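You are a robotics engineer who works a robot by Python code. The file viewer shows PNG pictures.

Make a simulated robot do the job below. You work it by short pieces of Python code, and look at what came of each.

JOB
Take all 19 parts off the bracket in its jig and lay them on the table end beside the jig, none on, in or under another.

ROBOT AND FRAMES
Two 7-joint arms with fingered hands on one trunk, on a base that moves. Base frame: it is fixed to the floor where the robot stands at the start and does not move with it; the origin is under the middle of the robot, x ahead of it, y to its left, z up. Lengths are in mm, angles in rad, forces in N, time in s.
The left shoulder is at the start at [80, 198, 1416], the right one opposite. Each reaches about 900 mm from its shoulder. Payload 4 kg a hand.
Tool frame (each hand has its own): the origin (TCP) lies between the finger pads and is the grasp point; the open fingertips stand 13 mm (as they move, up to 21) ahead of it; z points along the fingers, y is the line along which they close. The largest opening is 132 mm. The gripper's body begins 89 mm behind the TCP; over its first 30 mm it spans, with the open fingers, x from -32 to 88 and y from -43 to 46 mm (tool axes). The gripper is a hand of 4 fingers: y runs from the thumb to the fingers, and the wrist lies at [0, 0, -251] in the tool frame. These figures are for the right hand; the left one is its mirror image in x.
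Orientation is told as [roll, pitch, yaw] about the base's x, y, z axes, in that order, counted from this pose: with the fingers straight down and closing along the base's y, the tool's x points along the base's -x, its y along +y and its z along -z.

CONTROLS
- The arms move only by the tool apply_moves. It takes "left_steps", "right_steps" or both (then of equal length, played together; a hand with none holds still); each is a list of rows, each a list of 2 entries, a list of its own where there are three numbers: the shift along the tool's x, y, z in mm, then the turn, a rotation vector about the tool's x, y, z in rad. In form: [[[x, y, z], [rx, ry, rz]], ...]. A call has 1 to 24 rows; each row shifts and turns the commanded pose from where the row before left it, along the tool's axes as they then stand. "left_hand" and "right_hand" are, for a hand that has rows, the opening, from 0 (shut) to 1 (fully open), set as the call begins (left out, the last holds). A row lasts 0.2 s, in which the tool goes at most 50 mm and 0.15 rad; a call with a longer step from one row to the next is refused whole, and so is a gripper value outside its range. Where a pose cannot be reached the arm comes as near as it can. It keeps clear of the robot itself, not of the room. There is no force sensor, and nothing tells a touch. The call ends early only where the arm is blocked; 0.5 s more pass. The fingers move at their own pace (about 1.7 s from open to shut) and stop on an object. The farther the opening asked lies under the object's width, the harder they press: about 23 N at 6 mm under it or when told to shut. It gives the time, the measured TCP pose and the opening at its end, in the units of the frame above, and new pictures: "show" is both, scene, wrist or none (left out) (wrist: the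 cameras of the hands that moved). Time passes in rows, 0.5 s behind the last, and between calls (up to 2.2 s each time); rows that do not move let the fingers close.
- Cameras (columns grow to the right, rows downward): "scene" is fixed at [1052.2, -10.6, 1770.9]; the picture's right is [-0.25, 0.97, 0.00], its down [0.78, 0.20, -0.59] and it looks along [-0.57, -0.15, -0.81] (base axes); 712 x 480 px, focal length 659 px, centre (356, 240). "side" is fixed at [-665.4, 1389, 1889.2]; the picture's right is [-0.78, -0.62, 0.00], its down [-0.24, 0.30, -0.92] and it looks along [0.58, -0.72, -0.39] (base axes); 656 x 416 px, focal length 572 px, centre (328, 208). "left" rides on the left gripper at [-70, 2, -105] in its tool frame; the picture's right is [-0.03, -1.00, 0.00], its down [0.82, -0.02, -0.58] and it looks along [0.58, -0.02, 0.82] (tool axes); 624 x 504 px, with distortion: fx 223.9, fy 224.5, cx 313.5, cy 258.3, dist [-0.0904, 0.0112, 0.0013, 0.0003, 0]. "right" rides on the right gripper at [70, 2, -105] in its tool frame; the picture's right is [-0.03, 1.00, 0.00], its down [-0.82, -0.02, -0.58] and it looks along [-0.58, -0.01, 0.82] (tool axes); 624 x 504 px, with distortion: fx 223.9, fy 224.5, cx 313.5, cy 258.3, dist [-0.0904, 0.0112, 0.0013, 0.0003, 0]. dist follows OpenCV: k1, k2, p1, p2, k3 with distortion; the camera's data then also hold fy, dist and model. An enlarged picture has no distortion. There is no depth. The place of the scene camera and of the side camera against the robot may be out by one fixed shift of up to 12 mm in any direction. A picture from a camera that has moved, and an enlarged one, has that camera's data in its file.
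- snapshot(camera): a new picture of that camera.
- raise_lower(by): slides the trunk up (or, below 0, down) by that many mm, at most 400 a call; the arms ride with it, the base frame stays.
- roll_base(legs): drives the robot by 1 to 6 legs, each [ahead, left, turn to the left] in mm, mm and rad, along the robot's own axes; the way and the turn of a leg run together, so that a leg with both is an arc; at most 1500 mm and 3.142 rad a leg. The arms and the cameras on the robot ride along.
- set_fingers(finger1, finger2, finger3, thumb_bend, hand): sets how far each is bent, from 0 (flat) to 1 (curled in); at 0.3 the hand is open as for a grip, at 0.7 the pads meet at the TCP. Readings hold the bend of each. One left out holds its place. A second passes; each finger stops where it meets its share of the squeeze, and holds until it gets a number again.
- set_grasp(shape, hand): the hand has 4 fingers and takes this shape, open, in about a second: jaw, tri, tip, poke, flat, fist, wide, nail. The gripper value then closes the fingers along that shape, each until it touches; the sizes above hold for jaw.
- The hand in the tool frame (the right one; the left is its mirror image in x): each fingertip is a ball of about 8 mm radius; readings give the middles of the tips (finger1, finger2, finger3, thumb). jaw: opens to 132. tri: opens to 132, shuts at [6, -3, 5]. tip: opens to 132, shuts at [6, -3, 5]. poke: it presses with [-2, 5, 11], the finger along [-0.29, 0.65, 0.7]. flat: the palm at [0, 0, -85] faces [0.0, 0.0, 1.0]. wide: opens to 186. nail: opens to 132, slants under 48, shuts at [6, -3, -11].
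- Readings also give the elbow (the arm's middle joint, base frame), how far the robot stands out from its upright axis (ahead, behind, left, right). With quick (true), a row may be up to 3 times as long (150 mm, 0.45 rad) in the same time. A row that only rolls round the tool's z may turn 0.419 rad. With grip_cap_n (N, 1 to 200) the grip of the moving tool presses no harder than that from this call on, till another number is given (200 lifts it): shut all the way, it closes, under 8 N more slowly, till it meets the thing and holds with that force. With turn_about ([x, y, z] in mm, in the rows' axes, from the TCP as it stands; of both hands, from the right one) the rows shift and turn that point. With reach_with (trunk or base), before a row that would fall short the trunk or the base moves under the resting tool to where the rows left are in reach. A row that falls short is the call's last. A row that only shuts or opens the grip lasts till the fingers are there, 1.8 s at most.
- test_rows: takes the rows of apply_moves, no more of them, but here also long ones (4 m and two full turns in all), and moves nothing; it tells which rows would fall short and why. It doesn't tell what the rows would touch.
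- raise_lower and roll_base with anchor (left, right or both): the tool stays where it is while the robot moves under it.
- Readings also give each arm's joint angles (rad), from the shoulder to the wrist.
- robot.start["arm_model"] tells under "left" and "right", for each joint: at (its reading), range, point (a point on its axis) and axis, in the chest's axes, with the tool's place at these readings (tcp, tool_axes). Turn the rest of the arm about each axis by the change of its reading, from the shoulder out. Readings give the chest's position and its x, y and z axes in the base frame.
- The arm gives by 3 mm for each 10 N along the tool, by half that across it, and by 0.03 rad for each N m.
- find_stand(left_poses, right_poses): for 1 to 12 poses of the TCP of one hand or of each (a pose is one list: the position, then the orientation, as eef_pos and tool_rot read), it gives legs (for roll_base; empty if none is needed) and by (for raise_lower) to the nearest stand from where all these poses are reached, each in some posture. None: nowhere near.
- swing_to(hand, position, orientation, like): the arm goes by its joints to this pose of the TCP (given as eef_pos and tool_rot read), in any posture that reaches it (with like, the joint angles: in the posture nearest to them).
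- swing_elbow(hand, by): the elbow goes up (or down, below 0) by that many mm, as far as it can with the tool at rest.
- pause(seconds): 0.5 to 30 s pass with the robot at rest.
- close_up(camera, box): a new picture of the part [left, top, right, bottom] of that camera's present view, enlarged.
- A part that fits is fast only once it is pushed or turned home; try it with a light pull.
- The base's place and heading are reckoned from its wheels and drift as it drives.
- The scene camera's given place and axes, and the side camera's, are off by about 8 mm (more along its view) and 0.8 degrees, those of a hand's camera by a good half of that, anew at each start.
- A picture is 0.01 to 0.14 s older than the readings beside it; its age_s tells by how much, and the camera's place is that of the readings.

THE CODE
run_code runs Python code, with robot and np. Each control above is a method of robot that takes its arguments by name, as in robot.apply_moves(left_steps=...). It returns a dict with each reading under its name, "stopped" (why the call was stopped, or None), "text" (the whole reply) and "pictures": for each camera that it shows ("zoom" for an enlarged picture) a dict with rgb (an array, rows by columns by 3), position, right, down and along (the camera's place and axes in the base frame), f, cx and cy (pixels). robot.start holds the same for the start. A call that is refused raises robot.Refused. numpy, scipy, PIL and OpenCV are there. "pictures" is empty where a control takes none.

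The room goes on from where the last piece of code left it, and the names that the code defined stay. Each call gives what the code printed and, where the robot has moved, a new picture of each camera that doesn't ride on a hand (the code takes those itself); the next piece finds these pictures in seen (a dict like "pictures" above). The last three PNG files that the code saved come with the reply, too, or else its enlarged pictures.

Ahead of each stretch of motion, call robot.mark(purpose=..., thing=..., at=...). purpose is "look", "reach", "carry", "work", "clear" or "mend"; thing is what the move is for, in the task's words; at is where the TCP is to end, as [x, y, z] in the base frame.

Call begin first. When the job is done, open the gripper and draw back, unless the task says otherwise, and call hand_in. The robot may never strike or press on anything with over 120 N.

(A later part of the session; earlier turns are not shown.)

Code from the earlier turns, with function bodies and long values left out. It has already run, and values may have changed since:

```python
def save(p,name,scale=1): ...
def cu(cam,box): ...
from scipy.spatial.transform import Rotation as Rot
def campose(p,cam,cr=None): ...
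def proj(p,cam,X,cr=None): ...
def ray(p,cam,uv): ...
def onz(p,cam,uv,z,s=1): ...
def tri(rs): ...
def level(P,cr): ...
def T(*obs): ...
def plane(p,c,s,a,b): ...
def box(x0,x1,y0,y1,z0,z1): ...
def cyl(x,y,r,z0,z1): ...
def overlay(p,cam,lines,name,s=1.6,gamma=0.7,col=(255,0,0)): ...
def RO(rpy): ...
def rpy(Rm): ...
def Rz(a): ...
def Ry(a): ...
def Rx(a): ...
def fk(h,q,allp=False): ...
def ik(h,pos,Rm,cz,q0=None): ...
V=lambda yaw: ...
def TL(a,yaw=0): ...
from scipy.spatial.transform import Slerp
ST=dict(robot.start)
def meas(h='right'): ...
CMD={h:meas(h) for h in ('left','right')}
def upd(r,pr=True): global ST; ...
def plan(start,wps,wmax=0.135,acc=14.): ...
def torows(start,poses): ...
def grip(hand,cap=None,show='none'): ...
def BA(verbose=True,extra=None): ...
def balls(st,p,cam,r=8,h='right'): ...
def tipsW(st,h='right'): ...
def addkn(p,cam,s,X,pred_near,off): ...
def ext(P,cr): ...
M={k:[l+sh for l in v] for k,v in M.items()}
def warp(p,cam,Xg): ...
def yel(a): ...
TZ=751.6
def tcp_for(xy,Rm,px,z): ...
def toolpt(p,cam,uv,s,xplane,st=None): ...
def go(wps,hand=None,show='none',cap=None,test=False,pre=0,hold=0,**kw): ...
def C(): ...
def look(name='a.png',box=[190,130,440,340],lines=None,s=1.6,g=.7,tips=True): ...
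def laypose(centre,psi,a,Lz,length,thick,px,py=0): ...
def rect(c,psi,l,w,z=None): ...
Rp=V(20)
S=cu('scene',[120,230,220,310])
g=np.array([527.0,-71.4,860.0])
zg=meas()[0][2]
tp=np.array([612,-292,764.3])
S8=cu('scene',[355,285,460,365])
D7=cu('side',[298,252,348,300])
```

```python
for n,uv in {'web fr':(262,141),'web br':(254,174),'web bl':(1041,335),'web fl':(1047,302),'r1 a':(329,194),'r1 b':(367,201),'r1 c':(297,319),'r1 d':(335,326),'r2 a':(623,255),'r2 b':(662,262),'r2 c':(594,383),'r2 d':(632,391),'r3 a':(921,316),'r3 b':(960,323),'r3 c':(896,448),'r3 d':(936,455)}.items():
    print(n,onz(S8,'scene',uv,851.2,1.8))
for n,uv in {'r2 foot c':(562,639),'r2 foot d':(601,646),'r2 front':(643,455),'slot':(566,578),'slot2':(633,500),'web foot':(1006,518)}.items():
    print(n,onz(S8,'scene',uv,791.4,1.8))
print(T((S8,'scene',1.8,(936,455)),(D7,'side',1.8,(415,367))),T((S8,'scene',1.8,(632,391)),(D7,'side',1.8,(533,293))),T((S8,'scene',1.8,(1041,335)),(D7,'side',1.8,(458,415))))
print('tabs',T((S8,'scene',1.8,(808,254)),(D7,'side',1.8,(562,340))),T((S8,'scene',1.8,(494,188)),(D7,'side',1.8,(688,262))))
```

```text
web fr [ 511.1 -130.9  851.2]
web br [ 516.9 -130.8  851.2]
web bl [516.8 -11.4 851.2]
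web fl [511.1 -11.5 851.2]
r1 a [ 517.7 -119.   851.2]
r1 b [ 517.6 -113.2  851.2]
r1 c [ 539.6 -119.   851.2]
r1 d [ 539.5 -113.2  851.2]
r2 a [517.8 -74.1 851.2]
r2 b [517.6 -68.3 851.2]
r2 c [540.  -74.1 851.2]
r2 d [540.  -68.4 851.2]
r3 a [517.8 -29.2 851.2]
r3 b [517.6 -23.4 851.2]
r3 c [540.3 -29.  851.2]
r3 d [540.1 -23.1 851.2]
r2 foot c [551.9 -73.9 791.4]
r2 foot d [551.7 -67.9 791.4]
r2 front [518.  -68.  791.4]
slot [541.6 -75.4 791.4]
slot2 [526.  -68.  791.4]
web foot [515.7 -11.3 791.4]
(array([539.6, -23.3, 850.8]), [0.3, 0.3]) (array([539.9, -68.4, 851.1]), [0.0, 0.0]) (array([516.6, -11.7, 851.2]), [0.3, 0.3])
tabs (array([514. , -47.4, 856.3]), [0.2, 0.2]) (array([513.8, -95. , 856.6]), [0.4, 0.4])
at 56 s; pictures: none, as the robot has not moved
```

```python
def ribL(y): 
    return [np.array([[517.3,y+d,851.2],[539.7,y+d,851.2],[552,y+d,791.4],[517.3,y+d,791.4],[517.3,y+d,851.2]]) for d in (-3,3)]
M['web']=box(510.8,516.8,-131,-11.4,791.4,851.2)
def mixR(a,b,t): return Slerp([0,1],Rot.from_matrix([a,b]))(t).as_matrix()
g=np.array([549.2,-116.2,848.0])
robot.mark(purpose='reach',thing='right rib',at=g.tolist())
go([([580,-215,888],V(35),40,50),(g+[0,0,40],V(0),40,20),(g,None,14)],hand=0.15)
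look('b.png',lines=ribL(-116.2),s=1.2)
grip(0.0);zg=meas()[0][2]
robot.mark(purpose='work',thing='pull the right rib out of its slot',at=(g+[0,0,20]).tolist())
go([(g+[0,0,20],None,5)]);print(ST['right_fingertips'])
p=look(lines=M['web'],s=1.2)
S9=cu('scene',[345,275,450,355]);save(S9,'c.png',1.6)
```

```text
15 rows t 59.2 stop None pos [ 549.3 -114.6  848.7] err [0.1 1.6 0.7] rot err mrad [-5.  2.  6.] w 19.3 chest z 1274.3
t 60.5 stop None pos [ 549.1 -114.8  848.8] err [-0.1  1.4  0.8] rot err mrad [-5.  2.  6.] w 0.0 chest z 1274.2
tips [[18.0, 9.3, 5.8], [-17.8, 4.8, 5.5], [-18.4, -5.6, 5.1], [18.1, -6.3, 5.5]] bend [0.69, 0.71, 0.71, 0.7]
4 rows t 61.7 stop None pos [ 547.7 -115.6  868.7] err [-1.5  0.6  0.7] rot err mrad [-5. -0.  6.] w 0.0 chest z 1274.3
[[17.9, 9.1, 5.1], [-17.8, 3.2, 4.3], [-18.1, -5.5, 4.1], [18.5, -6.3, 5.7]]
at 62 s; pictures: scene, side, b.png, a.png, c.png
```

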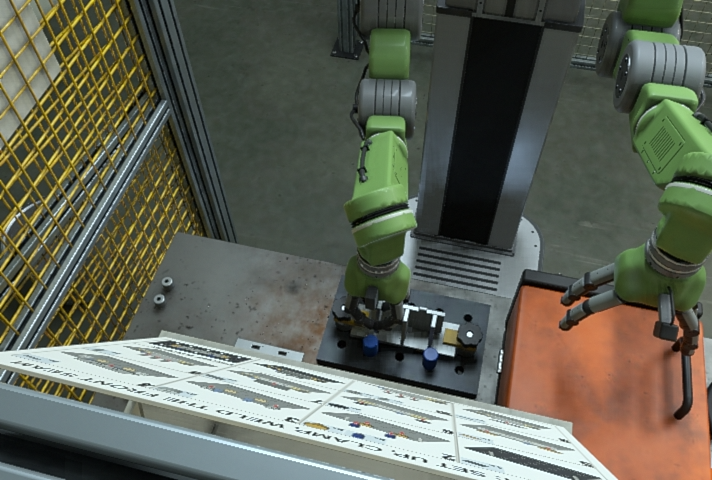

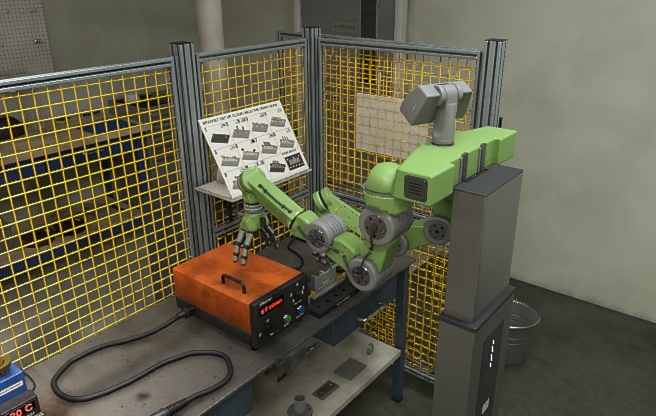

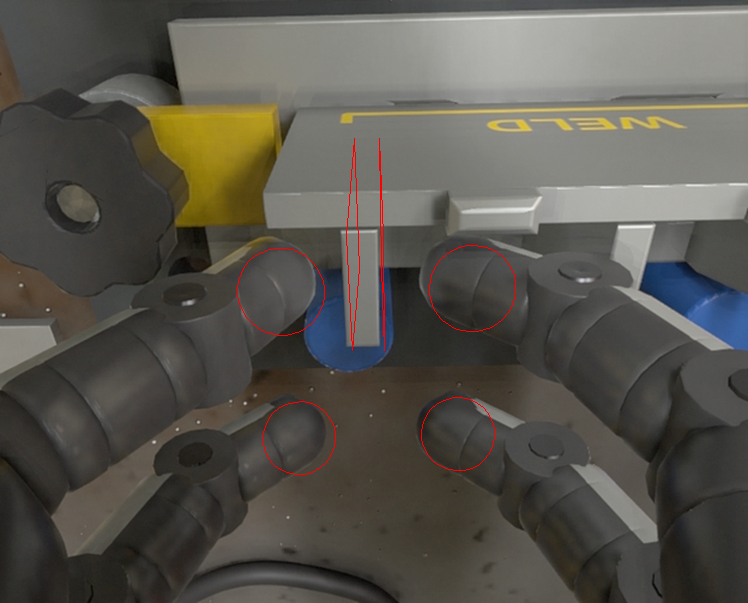

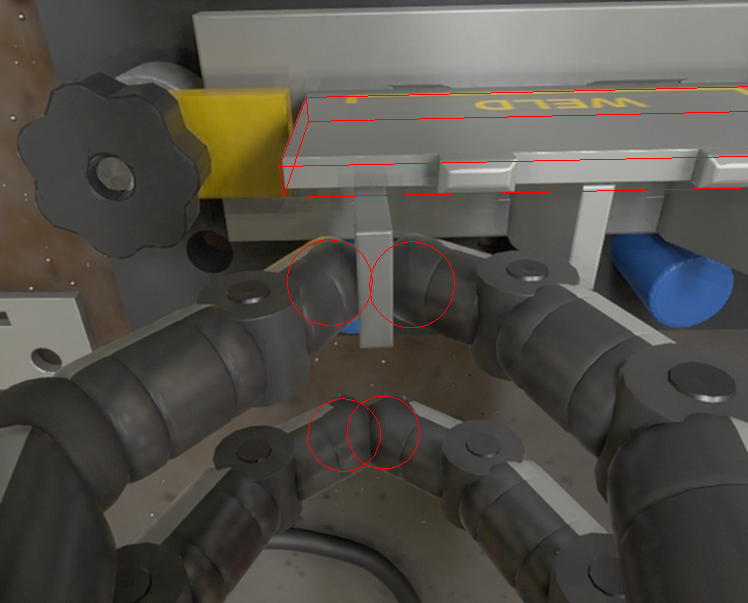

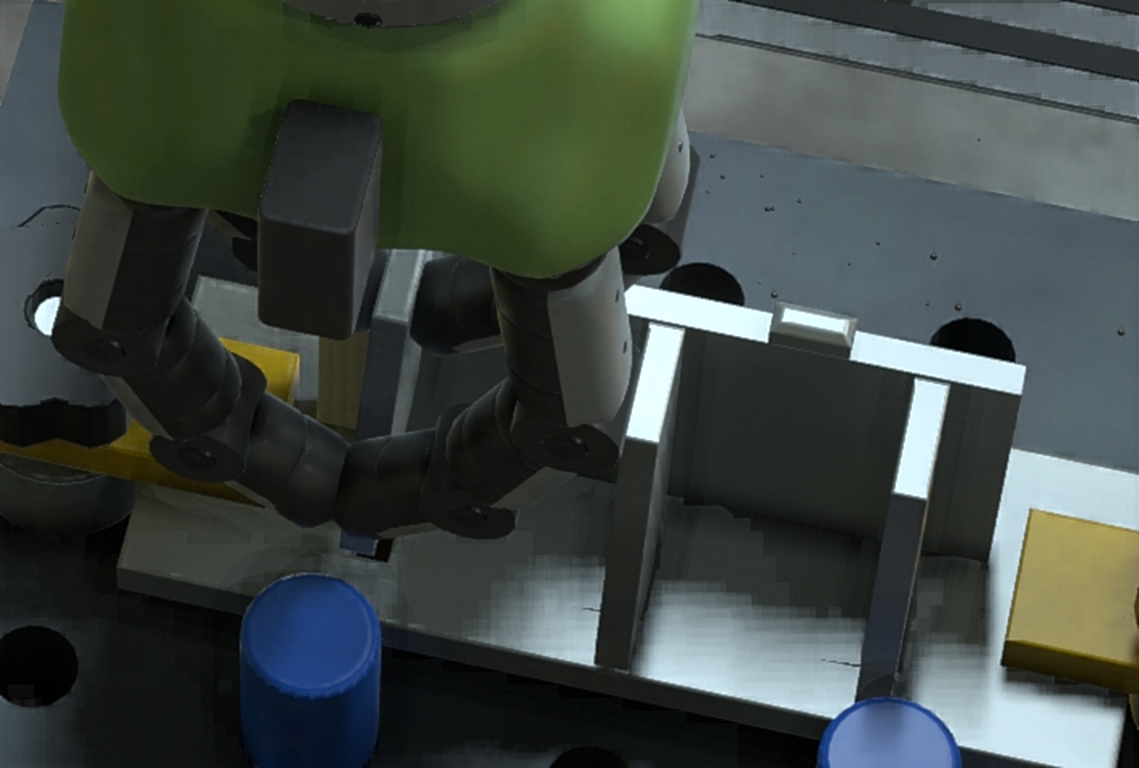

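```python
def lay_rib(centre,zg,psi=-38,a=55):
    Lz=zg-0.3-784.9
    tp,Rp,u=laypose(centre,psi,a,Lz,66.3,6,14.3);print('place',tp)
    c=C();R_=CMD['right'][1]
    wps=[(c+[8,0,26],None,14,10),(np.array([590,min(c[1]-60,-170),898]),mixR(R_,Rp,.3),40,40),(tp+[0,0,40]-u*8,Rp,45,28),(tp+[0,0,8],None,22),(tp+[0,0,.2],None,6)]
    robot.mark(purpose='carry',thing='rib to the table end',at=tp.tolist())
    go(wps);print(ST['right_joint angles'])
    return u
def letdown(u,what,hand=0.115):
    e=C()-u*45+[0,0,35]
    robot.mark(purpose='clear',thing=what+', let down flat on the table',at=e.tolist())
    go([(C()-u*23+[0,0,-3],None,7,8),(e,None,20)],hand=hand,pre=1)
u=lay_rib((698,-381),zg)
p=look('b.png',box=[150,60,480,330],lines=rect((698,-381),-38,66,35,TZ),s=1.2)
```

```text
place [ 693.3 -359.2  789.9]
15 rows t 65.0 stop None pos [ 692.2 -358.4  791. ] err [-1.1  0.8  0.9] rot err mrad [-0.4  2.8  3.4] w 0.0 chest z 1274.2
[0.077, 0.229, 0.229, 1.1, 2.217, 0.942, 0.618]
at 65 s; pictures: scene, side, b.png
```

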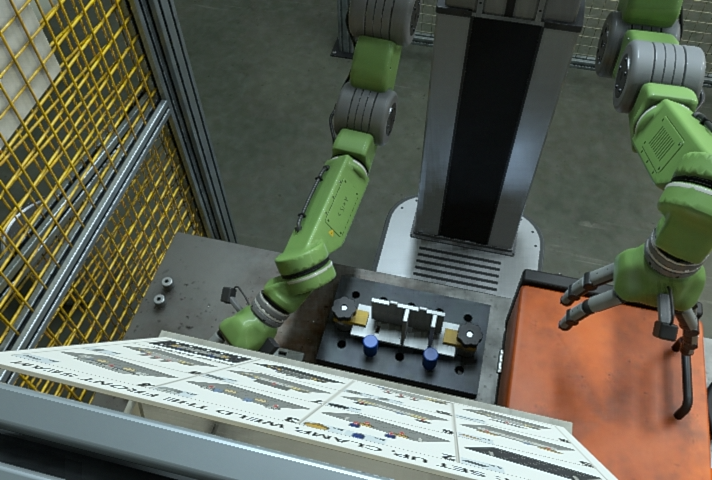

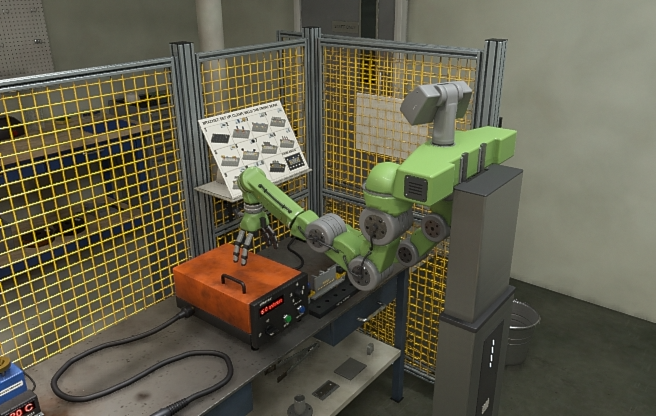

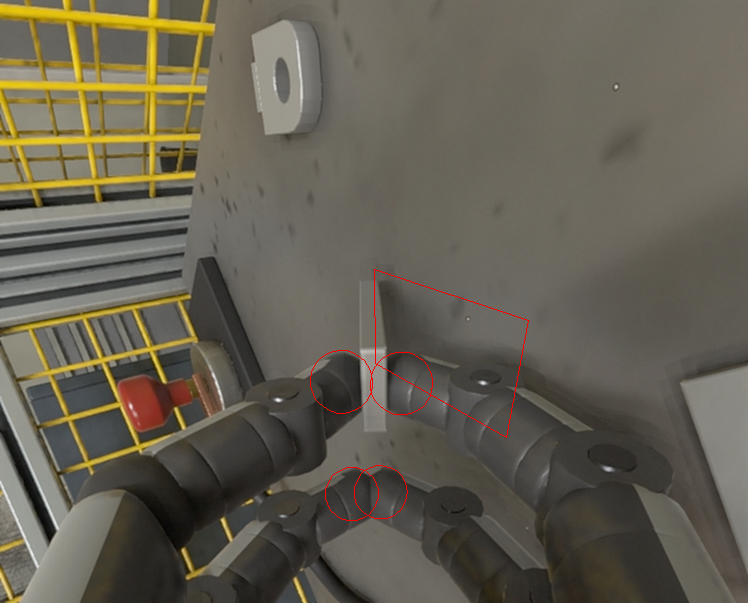

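```python
letdown(u,'right rib')
p=look('b.png',box=[150,60,480,330],lines=rect((698,-381),-38,66,35),s=1.3)
def pick_rib(y,name):
    g=np.array([549.2,y-0.8,847.6])
    robot.mark(purpose='reach',thing=name,at=g.tolist())
    go([([580,-190,892],mixR(CMD['right'][1],V(0),.7),45,50),(g+[0,0,40],V(0),40,20),(g,None,14)],hand=0.15)
    look('a.png',lines=ribL(y),s=1.0)
    grip(0.0);zg=meas()[0][2]
    robot.mark(purpose='work',thing='pull the '+name+' out of its slot',at=(g+[0,0,20]).tolist())
    go([(g+[0,0,20],None,6)])
    look('c.png',lines=M['web'],s=1.0)
    return zg
```

```text
7 rows t 67.8 stop None pos [ 657.8 -330.   826.4] err [-0.   1.4  1.3] rot err mrad [-2.1 -1.   5.4] w 15.6 chest z 1274.3
at 68 s; pictures: scene, side, b.png
```

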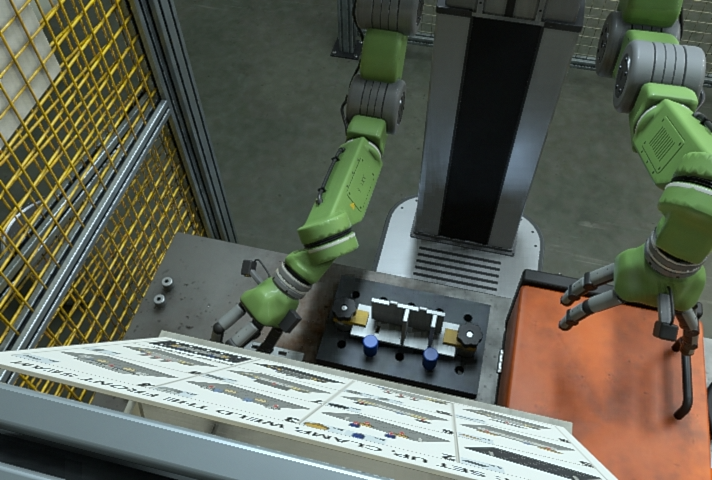

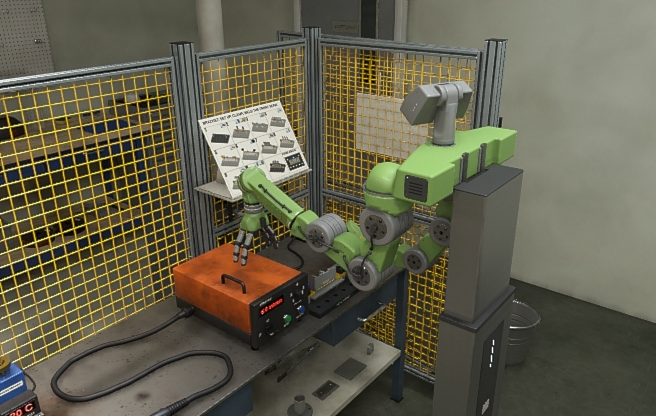

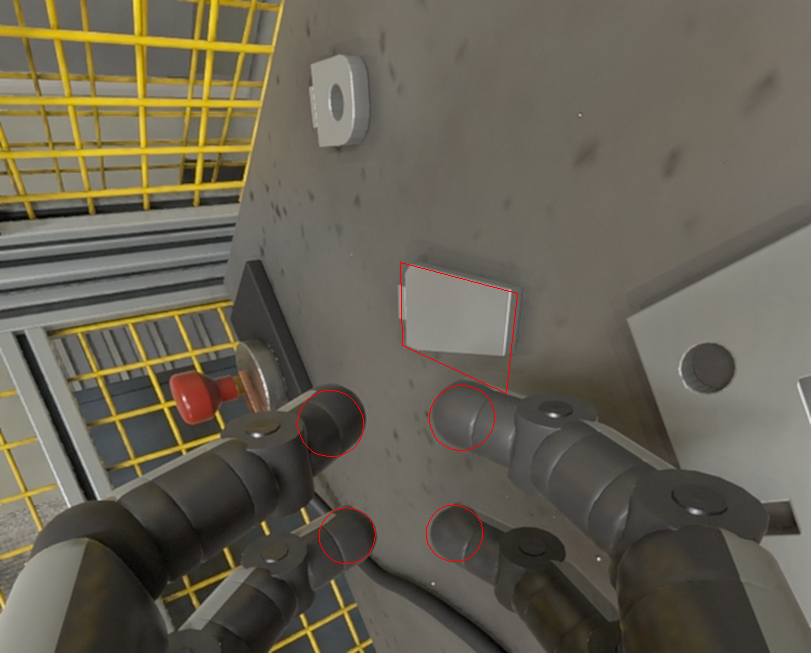

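```python
zg=pick_rib(-71.2,'middle rib')
```

```text
14 rows t 71.7 stop None pos [548.7 -72.3 847.9] err [-0.5 -0.3  0.3] rot err mrad [ 4. -1.  1.] w 19.6 chest z 1273.0
t 73.3 stop None pos [548.8 -72.2 847.5] err [-0.4 -0.2 -0.1] rot err mrad [ 4. -1.  1.] w 2.1 chest z 1273.0
tips [[17.7, 6.1, 5.1], [-17.5, 4.8, 3.8], [-18.7, -4.8, 2.6], [18.0, -9.0, 5.2]] bend [0.71, 0.72, 0.72, 0.68]
4 rows t 74.5 stop None pos [549.9 -71.4 867.3] err [ 0.7  0.6 -0.3] rot err mrad [ 4. -2.  3.] w 2.1 chest z 1273.0
at 75 s; pictures: scene, side, a.png, c.png
```

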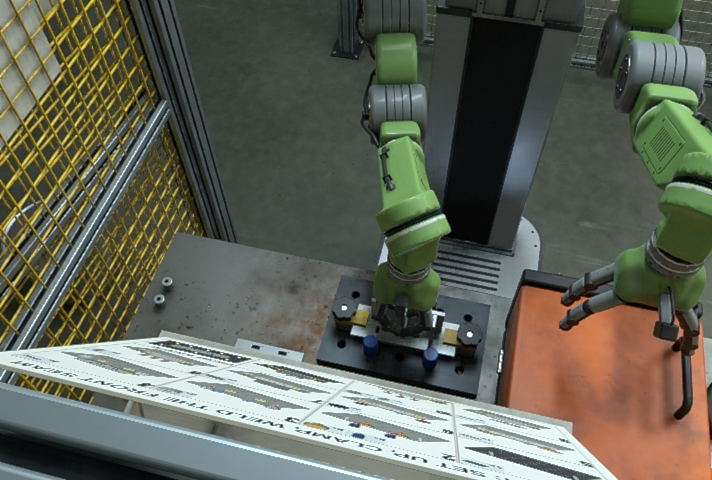

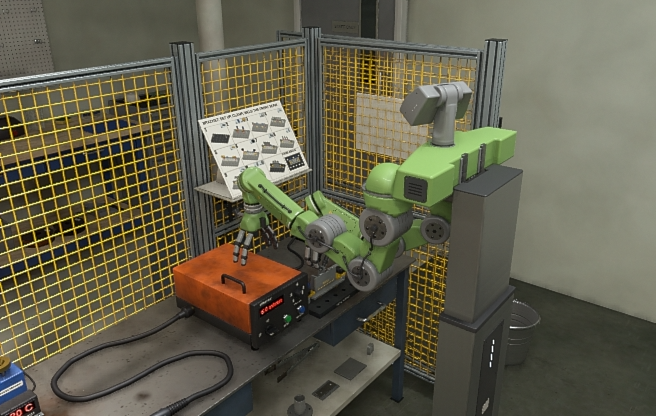

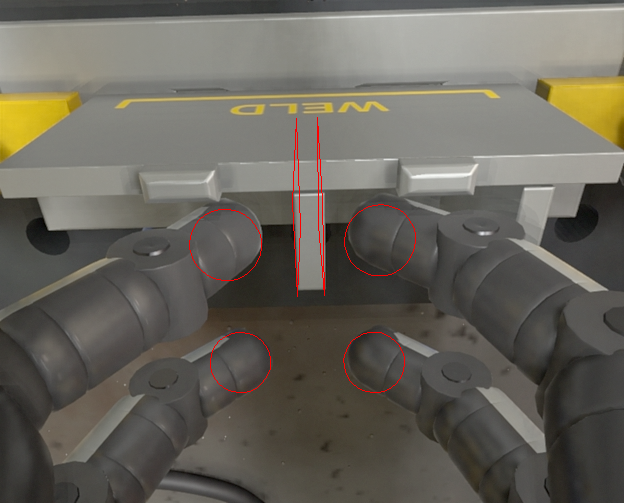

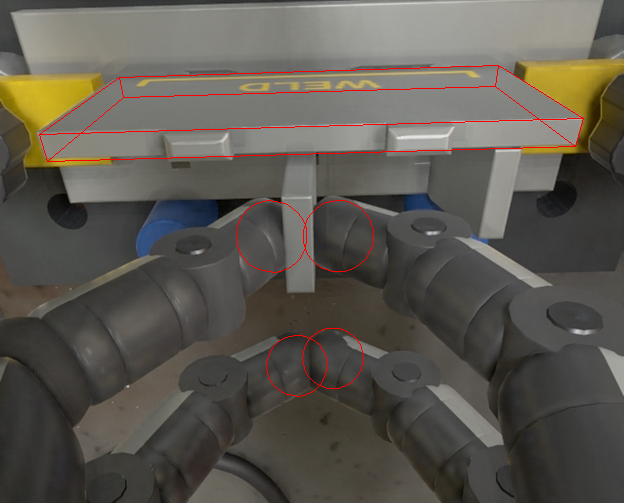

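```python
u=lay_rib((698,-320),zg)
letdown(u,'middle rib')
p=look('b.png',box=[150,60,480,330],lines=rect((698,-320),-38,66,35),s=1.3)
```

```text
place [ 694.1 -298.8  789.2]
16 rows t 78.2 stop None pos [ 694.7 -299.1  789.7] err [ 0.6 -0.3  0.3] rot err mrad [ 0.3 -2.9  1.4] w 2.1 chest z 1273.5
[-0.056, 0.237, 0.209, 1.114, 2.1, 1.047, 0.721]
7 rows t 81.5 stop None pos [ 658.5 -270.2  824.4] err [-0.1  0.9  0. ] rot err mrad [-1.3 -1.6  1.4] w 14.1 chest z 1273.5
at 82 s; pictures: scene, side, b.png
```

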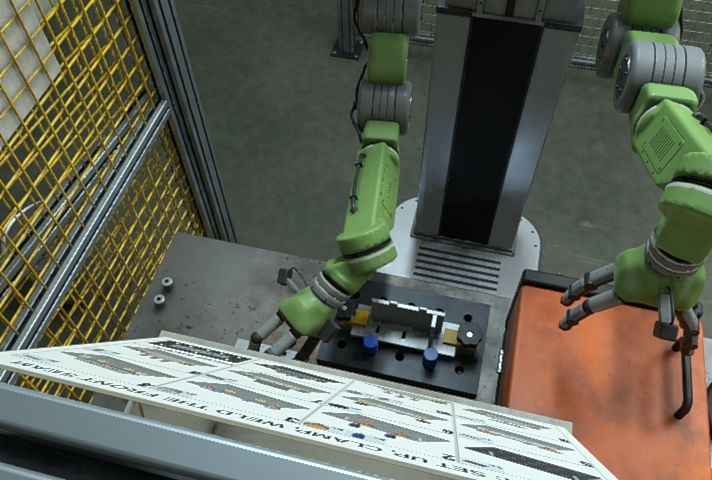

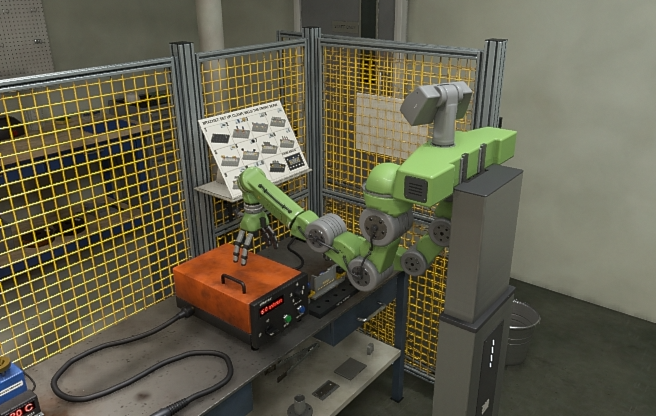

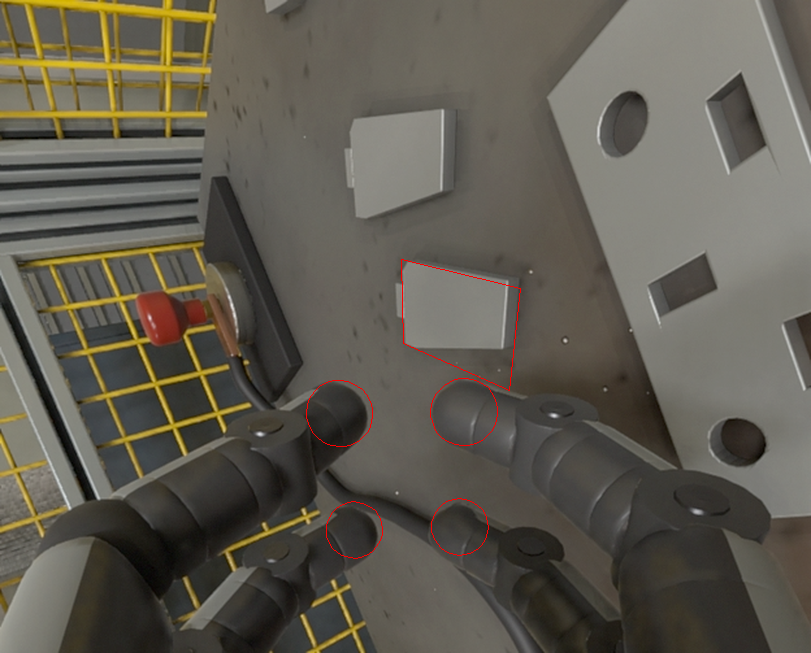

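```python
def pick_rib(y,name):
    g=np.array([549.2,y-0.3,847.6])
    robot.mark(purpose='reach',thing=name,at=g.tolist())
    go([([590,-140,895],mixR(CMD['right'][1],V(0),.6),45,50),(g+[0,0,40],V(0),40,20),(g,None,14)],hand=0.15)
    look('a.png',lines=ribL(y),s=1.0)
    grip(0.0);zg=meas()[0][2]
    robot.mark(purpose='work',thing='pull the '+name+' out of its slot',at=(g+[0,0,20]).tolist())
    go([(g+[0,0,20],None,6)])
    look('c.png',lines=M['web'],s=1.0)
    return zg
zg=pick_rib(-26.2,'left rib')
```

```text
13 rows t 85.1 stop None pos [549.4 -26.5 848.2] err [0.2 0.  0.6] rot err mrad [-2.  1.  2.] w 19.1 chest z 1271.7
t 86.7 stop None pos [549.3 -26.5 847.9] err [0.1 0.  0.3] rot err mrad [-2.  1.  2.] w 0.0 chest z 1271.7
tips [[18.9, 10.2, 5.4], [-17.4, 5.0, 3.7], [-17.6, -4.2, 2.8], [18.2, -5.9, 4.8]] bend [0.69, 0.71, 0.72, 0.7]
4 rows t 87.9 stop None pos [549.  -26.7 867.7] err [-0.2 -0.2  0.1] rot err mrad [-2.  1.  2.] w 0.0 chest z 1271.7
at 88 s; pictures: scene, side, a.png, c.png
```

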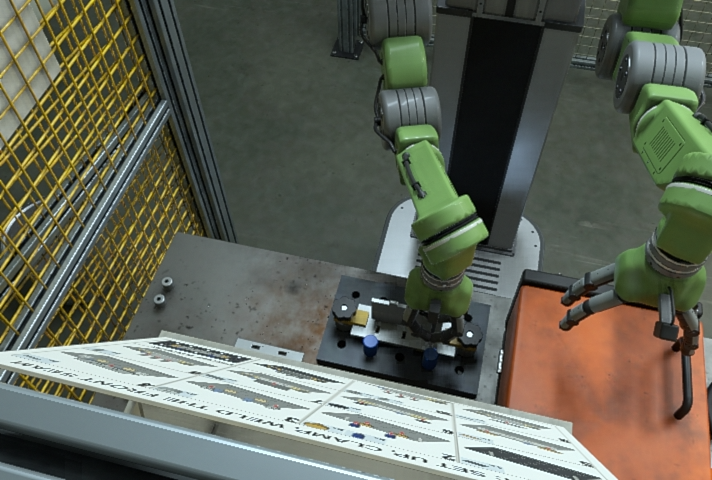

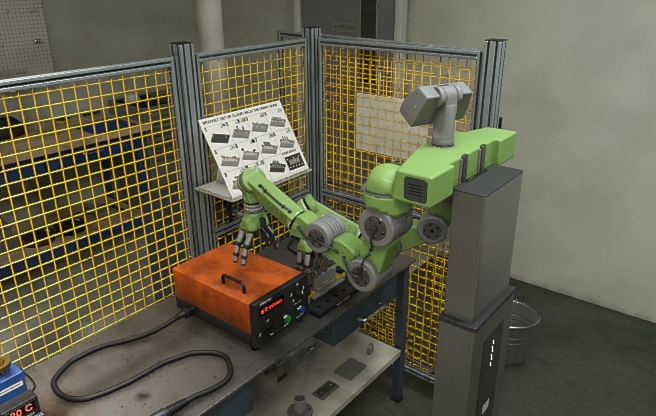

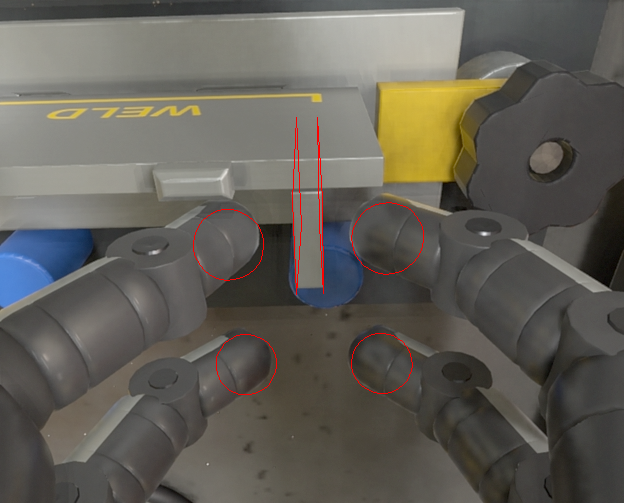

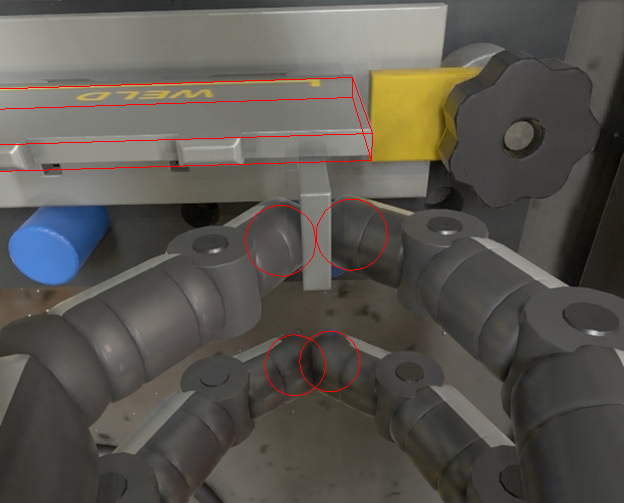

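```python
u=lay_rib((697,-261),zg,a=53)
letdown(u,'left rib')
p=look('b.png',box=[150,60,480,330],lines=rect((697,-261),-38,66,35),s=1.3)
S10=cu('scene',[355,285,460,365]);overlay(S10,'scene',M['web'],'c.png',1.4,gamma=.6)
```

```text
place [ 693.9 -240.4  791.1]
17 rows t 91.8 stop None pos [ 692.7 -240.5  791.8] err [-1.2 -0.1  0.5] rot err mrad [ 0.2 -1.4  2.4] w 0.0 chest z 1272.2
[-0.175, 0.262, 0.222, 1.094, 2.04, 1.183, 0.747]
7 rows t 94.5 stop None pos [ 656.9 -211.9  828.7] err [-1.5  0.8  2.4] rot err mrad [ 1.8 -2.6  2.4] w 15.2 chest z 1272.2
at 94 s; pictures: scene, side, b.png, c.png
```

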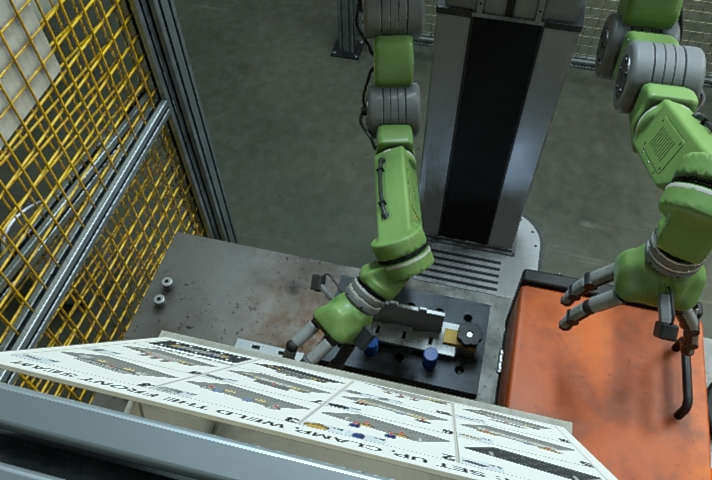

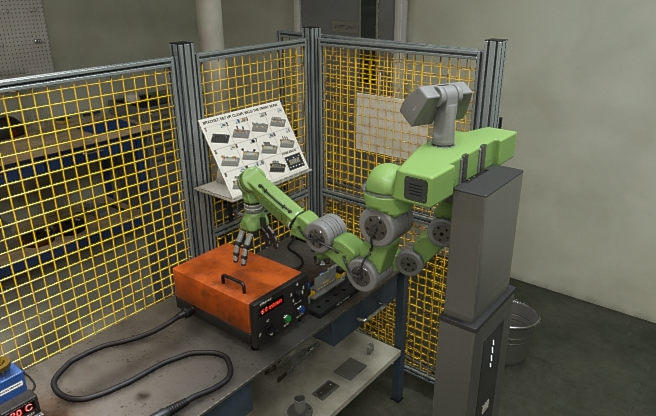

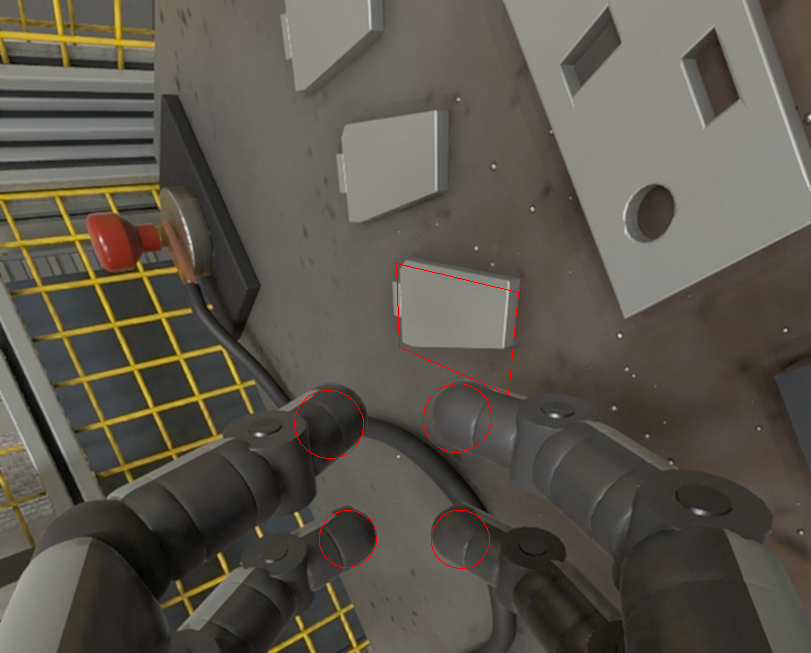

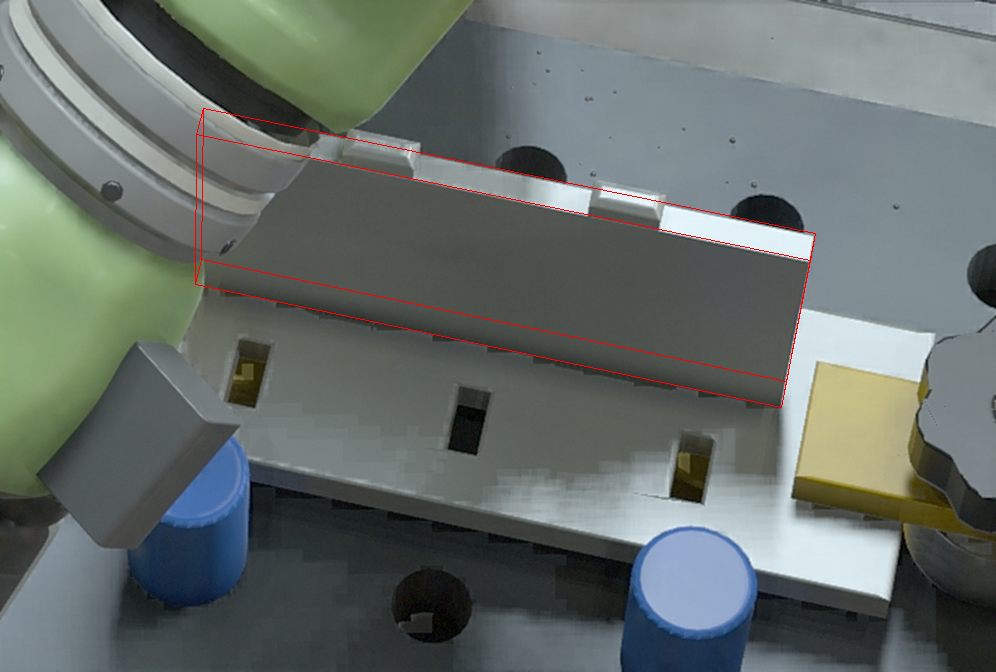

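```python
def handpts(w):
    t=w/2+8;S_=[]
    ch=[np.array([t,4.5]),np.array([np.interp(t,[8,15,28,74],[25,32,43,72]),np.interp(t,[8,28,74],[-16,-12.5,-17])]),np.array([np.interp(t,[8,15,28,74],[41,45,52,62]),-45.]),np.array([32,-87.])]
    for sx in(-18,18):
        for sy in(-1,1):
            for i,rr in enumerate((8,9,10)):
                for a in np.linspace(0,1,5):
                    q=ch[i]*(1-a)+ch[i+1]*a;S_.append([sx,sy*q[0],q[1],rr+(0.5*a if i==0 else a)])
    for z in(-97,-110):
        for x in np.linspace(-24,24,4):
            for y in np.linspace(-38,38,5):S_.append([x,y,z,8.5])
    for z in(-125,-145,-165,-185):S_.append([0,0,z,38])
    for z in(-215,-251):S_.append([0,0,z,55])
    for z in(-103,-120,-137):
        for y in(-5,5):S_.append([-50,y,z,6])
    for x,z in[(45,-120),(62,-118),(68,-108),(82,-122),(72,-130)]:
        for y in(-6,6):S_.append([x,y,z,9])
    return np.array(S_)
OB={'welder':(465,870,89,352,752,937),'hinge':(540,588,81,90,825,838),'fence':(0,1100,-700,-595,0,2000),'shelf':(774,1000,-306,132,1130,1500),'table':(398,1000,-545,1500,700,TZ),'jig':(430.5,600,-206,64,750,771.4),
'web':(510.8,516.8,-131,-11.4,791,856.4),'base':(493,553,-159,16,783,791.4),'pinR':(554,577,-133,-110,771,806),'pinL':(554,577,-33,-10,771,806),'knobR':(503,543,-196,-156,802,824),'knobL':(503,543,13,53,802,824),
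'bossR':(545,565,-518,-498,752,774),'bossL':(505,525,-522,-502,752,774),'top':(589,633,-351,-231,752,758)}
def clear(poses,w,skip=(),extra=None):
    H=handpts(w)
    if extra is not None:H=np.vstack([H,extra])
    out={}
    for p_,R_ in poses:
        X=p_+H[:,:3]@R_.T
        for k,b in OB.items():
            if k in skip:continue
            d=np.linalg.norm(np.maximum(np.maximum(np.array(b[0::2])-X,X-np.array(b[1::2])),0),axis=1)-H[:,3]
            out[k]=min(out.get(k,1e9),d.min())
    return {k:round(float(v),1) for k,v in out.items() if v<30}
def chk(wps,w,start=None,**k): print('clearance',clear(plan(start or CMD['right'],wps),w,**k))
g=np.array([513.8,-71.2,845.0])
wps=[([590,-150,890],mixR(CMD['right'][1],V(90),.55),40,45),(g+[0,0,45],V(90),40,22),(g,None,14)]
chk(wps[:2],20);chk(wps,20)
```

```text
clearance {'web': 19.0, 'knobR': 27.4}
clearance {'web': 7.0, 'knobR': 27.9}
at 94 s; pictures: none, as the robot has not moved
```

```python
robot.mark(purpose='reach',thing='web plate',at=g.tolist())
go(wps,hand=0.17)
look('a.png',lines=M['web'],s=1.0)
grip(0.0);zg=meas()[0][2]
robot.mark(purpose='work',thing='pull the web out of the base plate',at=(g+[0,0,20]).tolist())
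go([(g+[0,0,20],None,5)])
look('b.png',lines=M['base'],s=1.0)
D8=cu('side',[298,245,348,295]);save(D8,'c.png',1.6)
```

```text
12 rows t 97.2 stop None pos [513.4 -72.5 844.1] err [-0.4 -1.3 -0.9] rot err mrad [-2.   4.   3.2] w 22.7 chest z 1273.5
t 98.5 stop None pos [513.2 -72.6 844.2] err [-0.6 -1.4 -0.8] rot err mrad [-2.   2.   3.2] w 0.5 chest z 1273.4
tips [[18.1, 9.0, 5.4], [-17.8, 8.5, 5.3], [-18.2, -8.0, 6.1], [18.5, -8.1, 3.6]] bend [0.7, 0.7, 0.7, 0.7]
4 rows t 99.8 stop None pos [512.8 -71.6 866.3] err [-1.  -0.4  1.3] rot err mrad [-4.   2.   2.2] w 1.1 chest z 1273.4
at 100 s; pictures: scene, side, a.png, b.png, c.png
```

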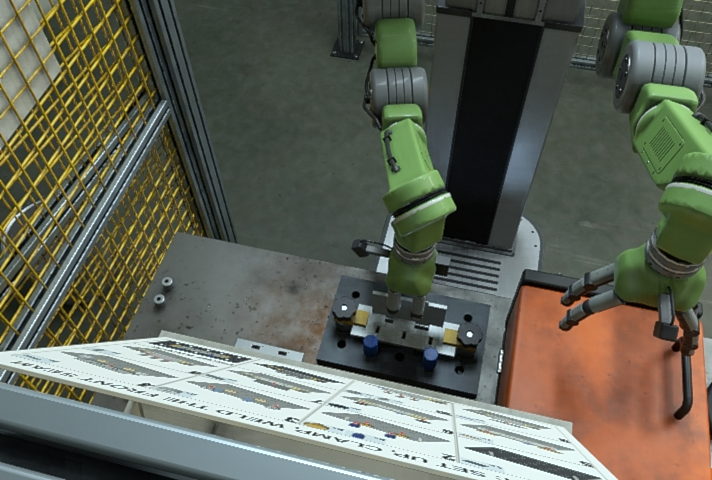

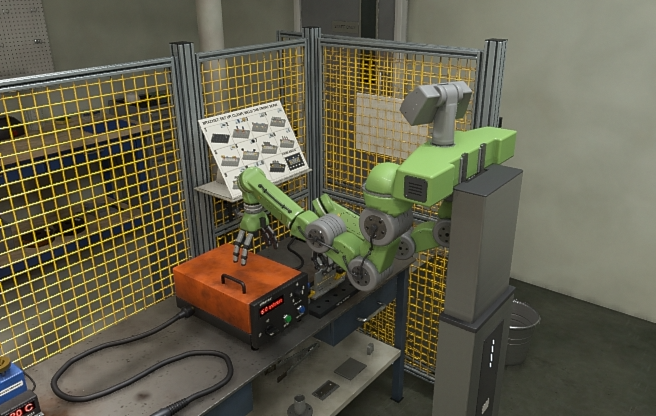

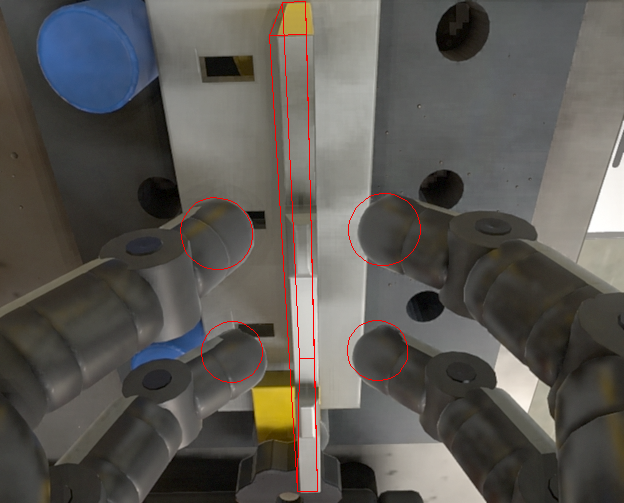

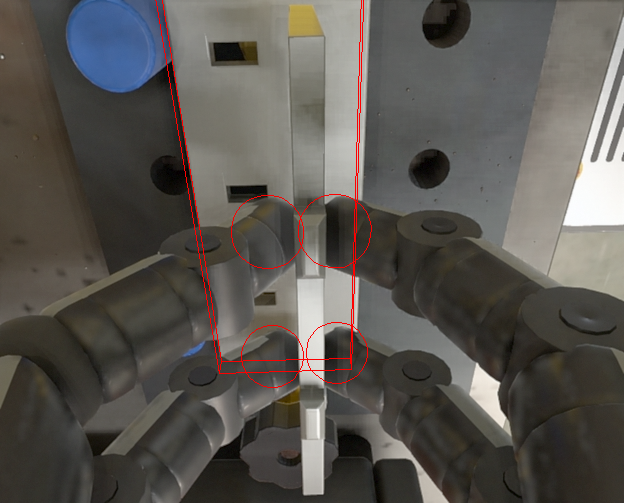

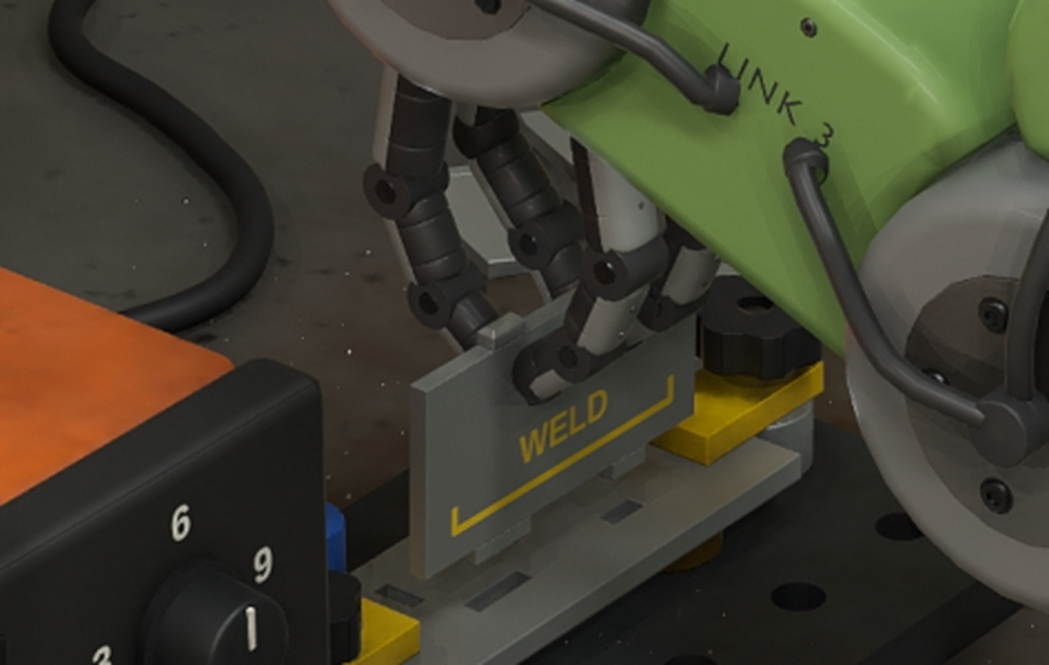

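```python
del OB['web']
tp,Rp,u=laypose((645,-457),-38,54,59.5,71.4,6,-1);print(tp)
c=C();R_=CMD['right'][1]
wps=[(c+[2,-3,38],None,18,15),(np.array([560,-230,903]),mixR(R_,Rp,.35),42,50),(tp+[0,0,42]-u*8,Rp,45,28),(tp+[0,0,8],None,22),(tp+[0,0,.2],None,6)]
webpts=np.array([[x,0,z,3] for x in np.linspace(-58,57,7) for z in(-5,25,55)])
chk(wps,6,extra=webpts);go(wps,test=True)
print(ik('right',tp,Rp,1272))
```

```text
[ 636.  -451.2  788.4]
clearance {'table': 1.6, 'knobR': 22.1, 'knobL': 24.4}
16 rows every row is in reach
right fingertips at the last pose, as now bent (base frame): [[625.0, -465.0, 780.0], [647.0, -437.0, 780.0], [653.0, -442.0, 794.0], [632.0, -470.0, 793.0]]
(array([ 0.3, -0. ,  0.6,  1. ,  2.5,  0.8,  0.4]), np.float64(0.0014236797589199082))
at 100 s; pictures: scene, side
```

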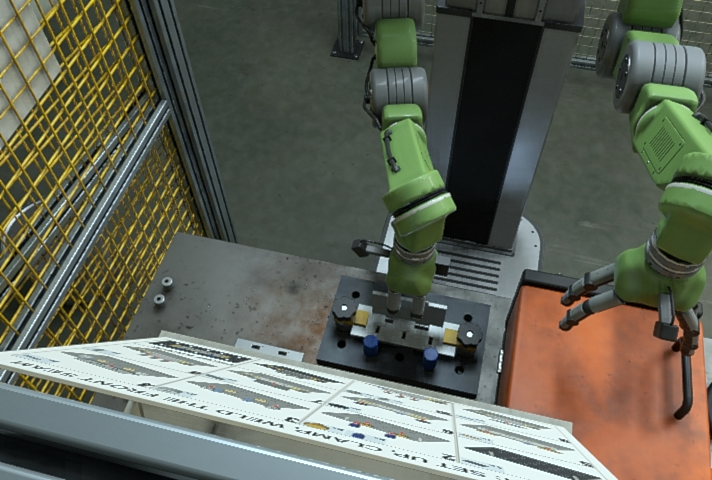

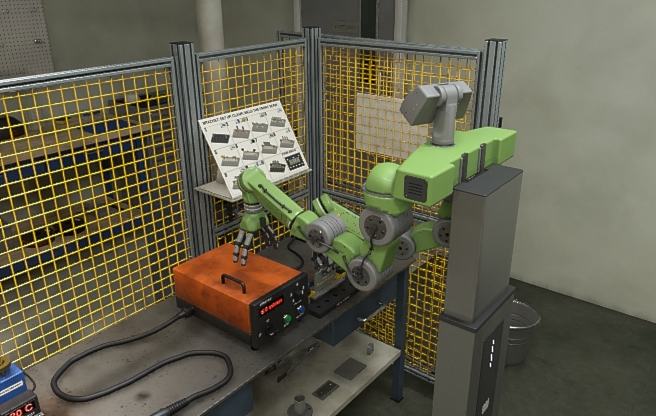

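```python
robot.mark(purpose='carry',thing='web to the table end',at=tp.tolist())
go(wps);print(ST['right_fingertips'])
p=look('b.png',box=[120,20,500,340],lines=rect((645,-457),-38,71,120,TZ),s=1.4)
```

```text
16 rows t 104.3 stop None pos [ 636.3 -452.2  789.1] err [ 0.3 -1.   0.5] rot err mrad [-1.6 -2.   2.4] w 0.9 chest z 1274.0
[[17.8, 7.8, 4.4], [-17.8, 8.5, 5.3], [-17.3, -7.4, 3.9], [17.8, -6.9, 4.9]]
at 104 s; pictures: scene, side, b.png
```

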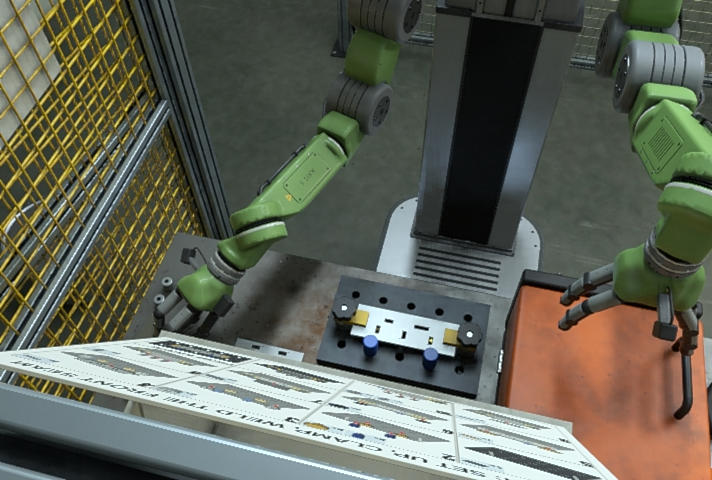

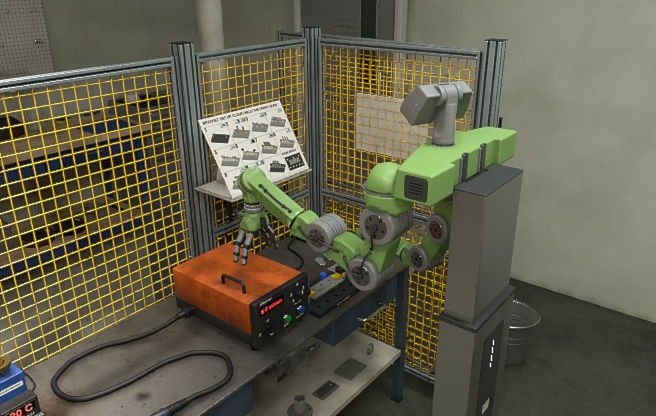

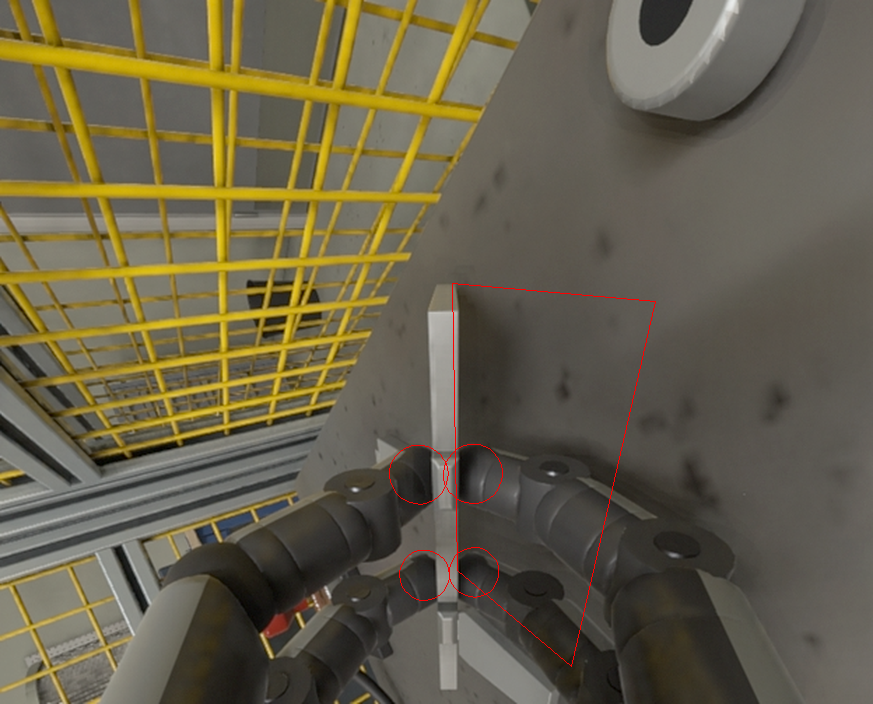

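```python
e=C()-u*52+[0,0,35]
robot.mark(purpose='clear',thing='web, let down flat on the table',at=e.tolist())
go([(C()-u*33+[0,0,-2],None,7,8),(e,None,20)],hand=0.12,pre=1)
p=look('a.png',box=[120,20,500,340],lines=rect((645,-457),-38,71,120),s=1.4)
K1=cu('scene',[322,285,372,335]);K2=cu('scene',[445,310,495,360])
save(K1,'b.png',1.4);save(K2,'c.png',1.4)
```

```text
9 rows t 107.4 stop None pos [ 594.2 -417.2  824.8] err [-0.8  2.   1.2] rot err mrad [-1.2 -4.8  1.4] w 17.0 chest z 1274.3
at 107 s; pictures: scene, side, a.png, b.png, c.png
```

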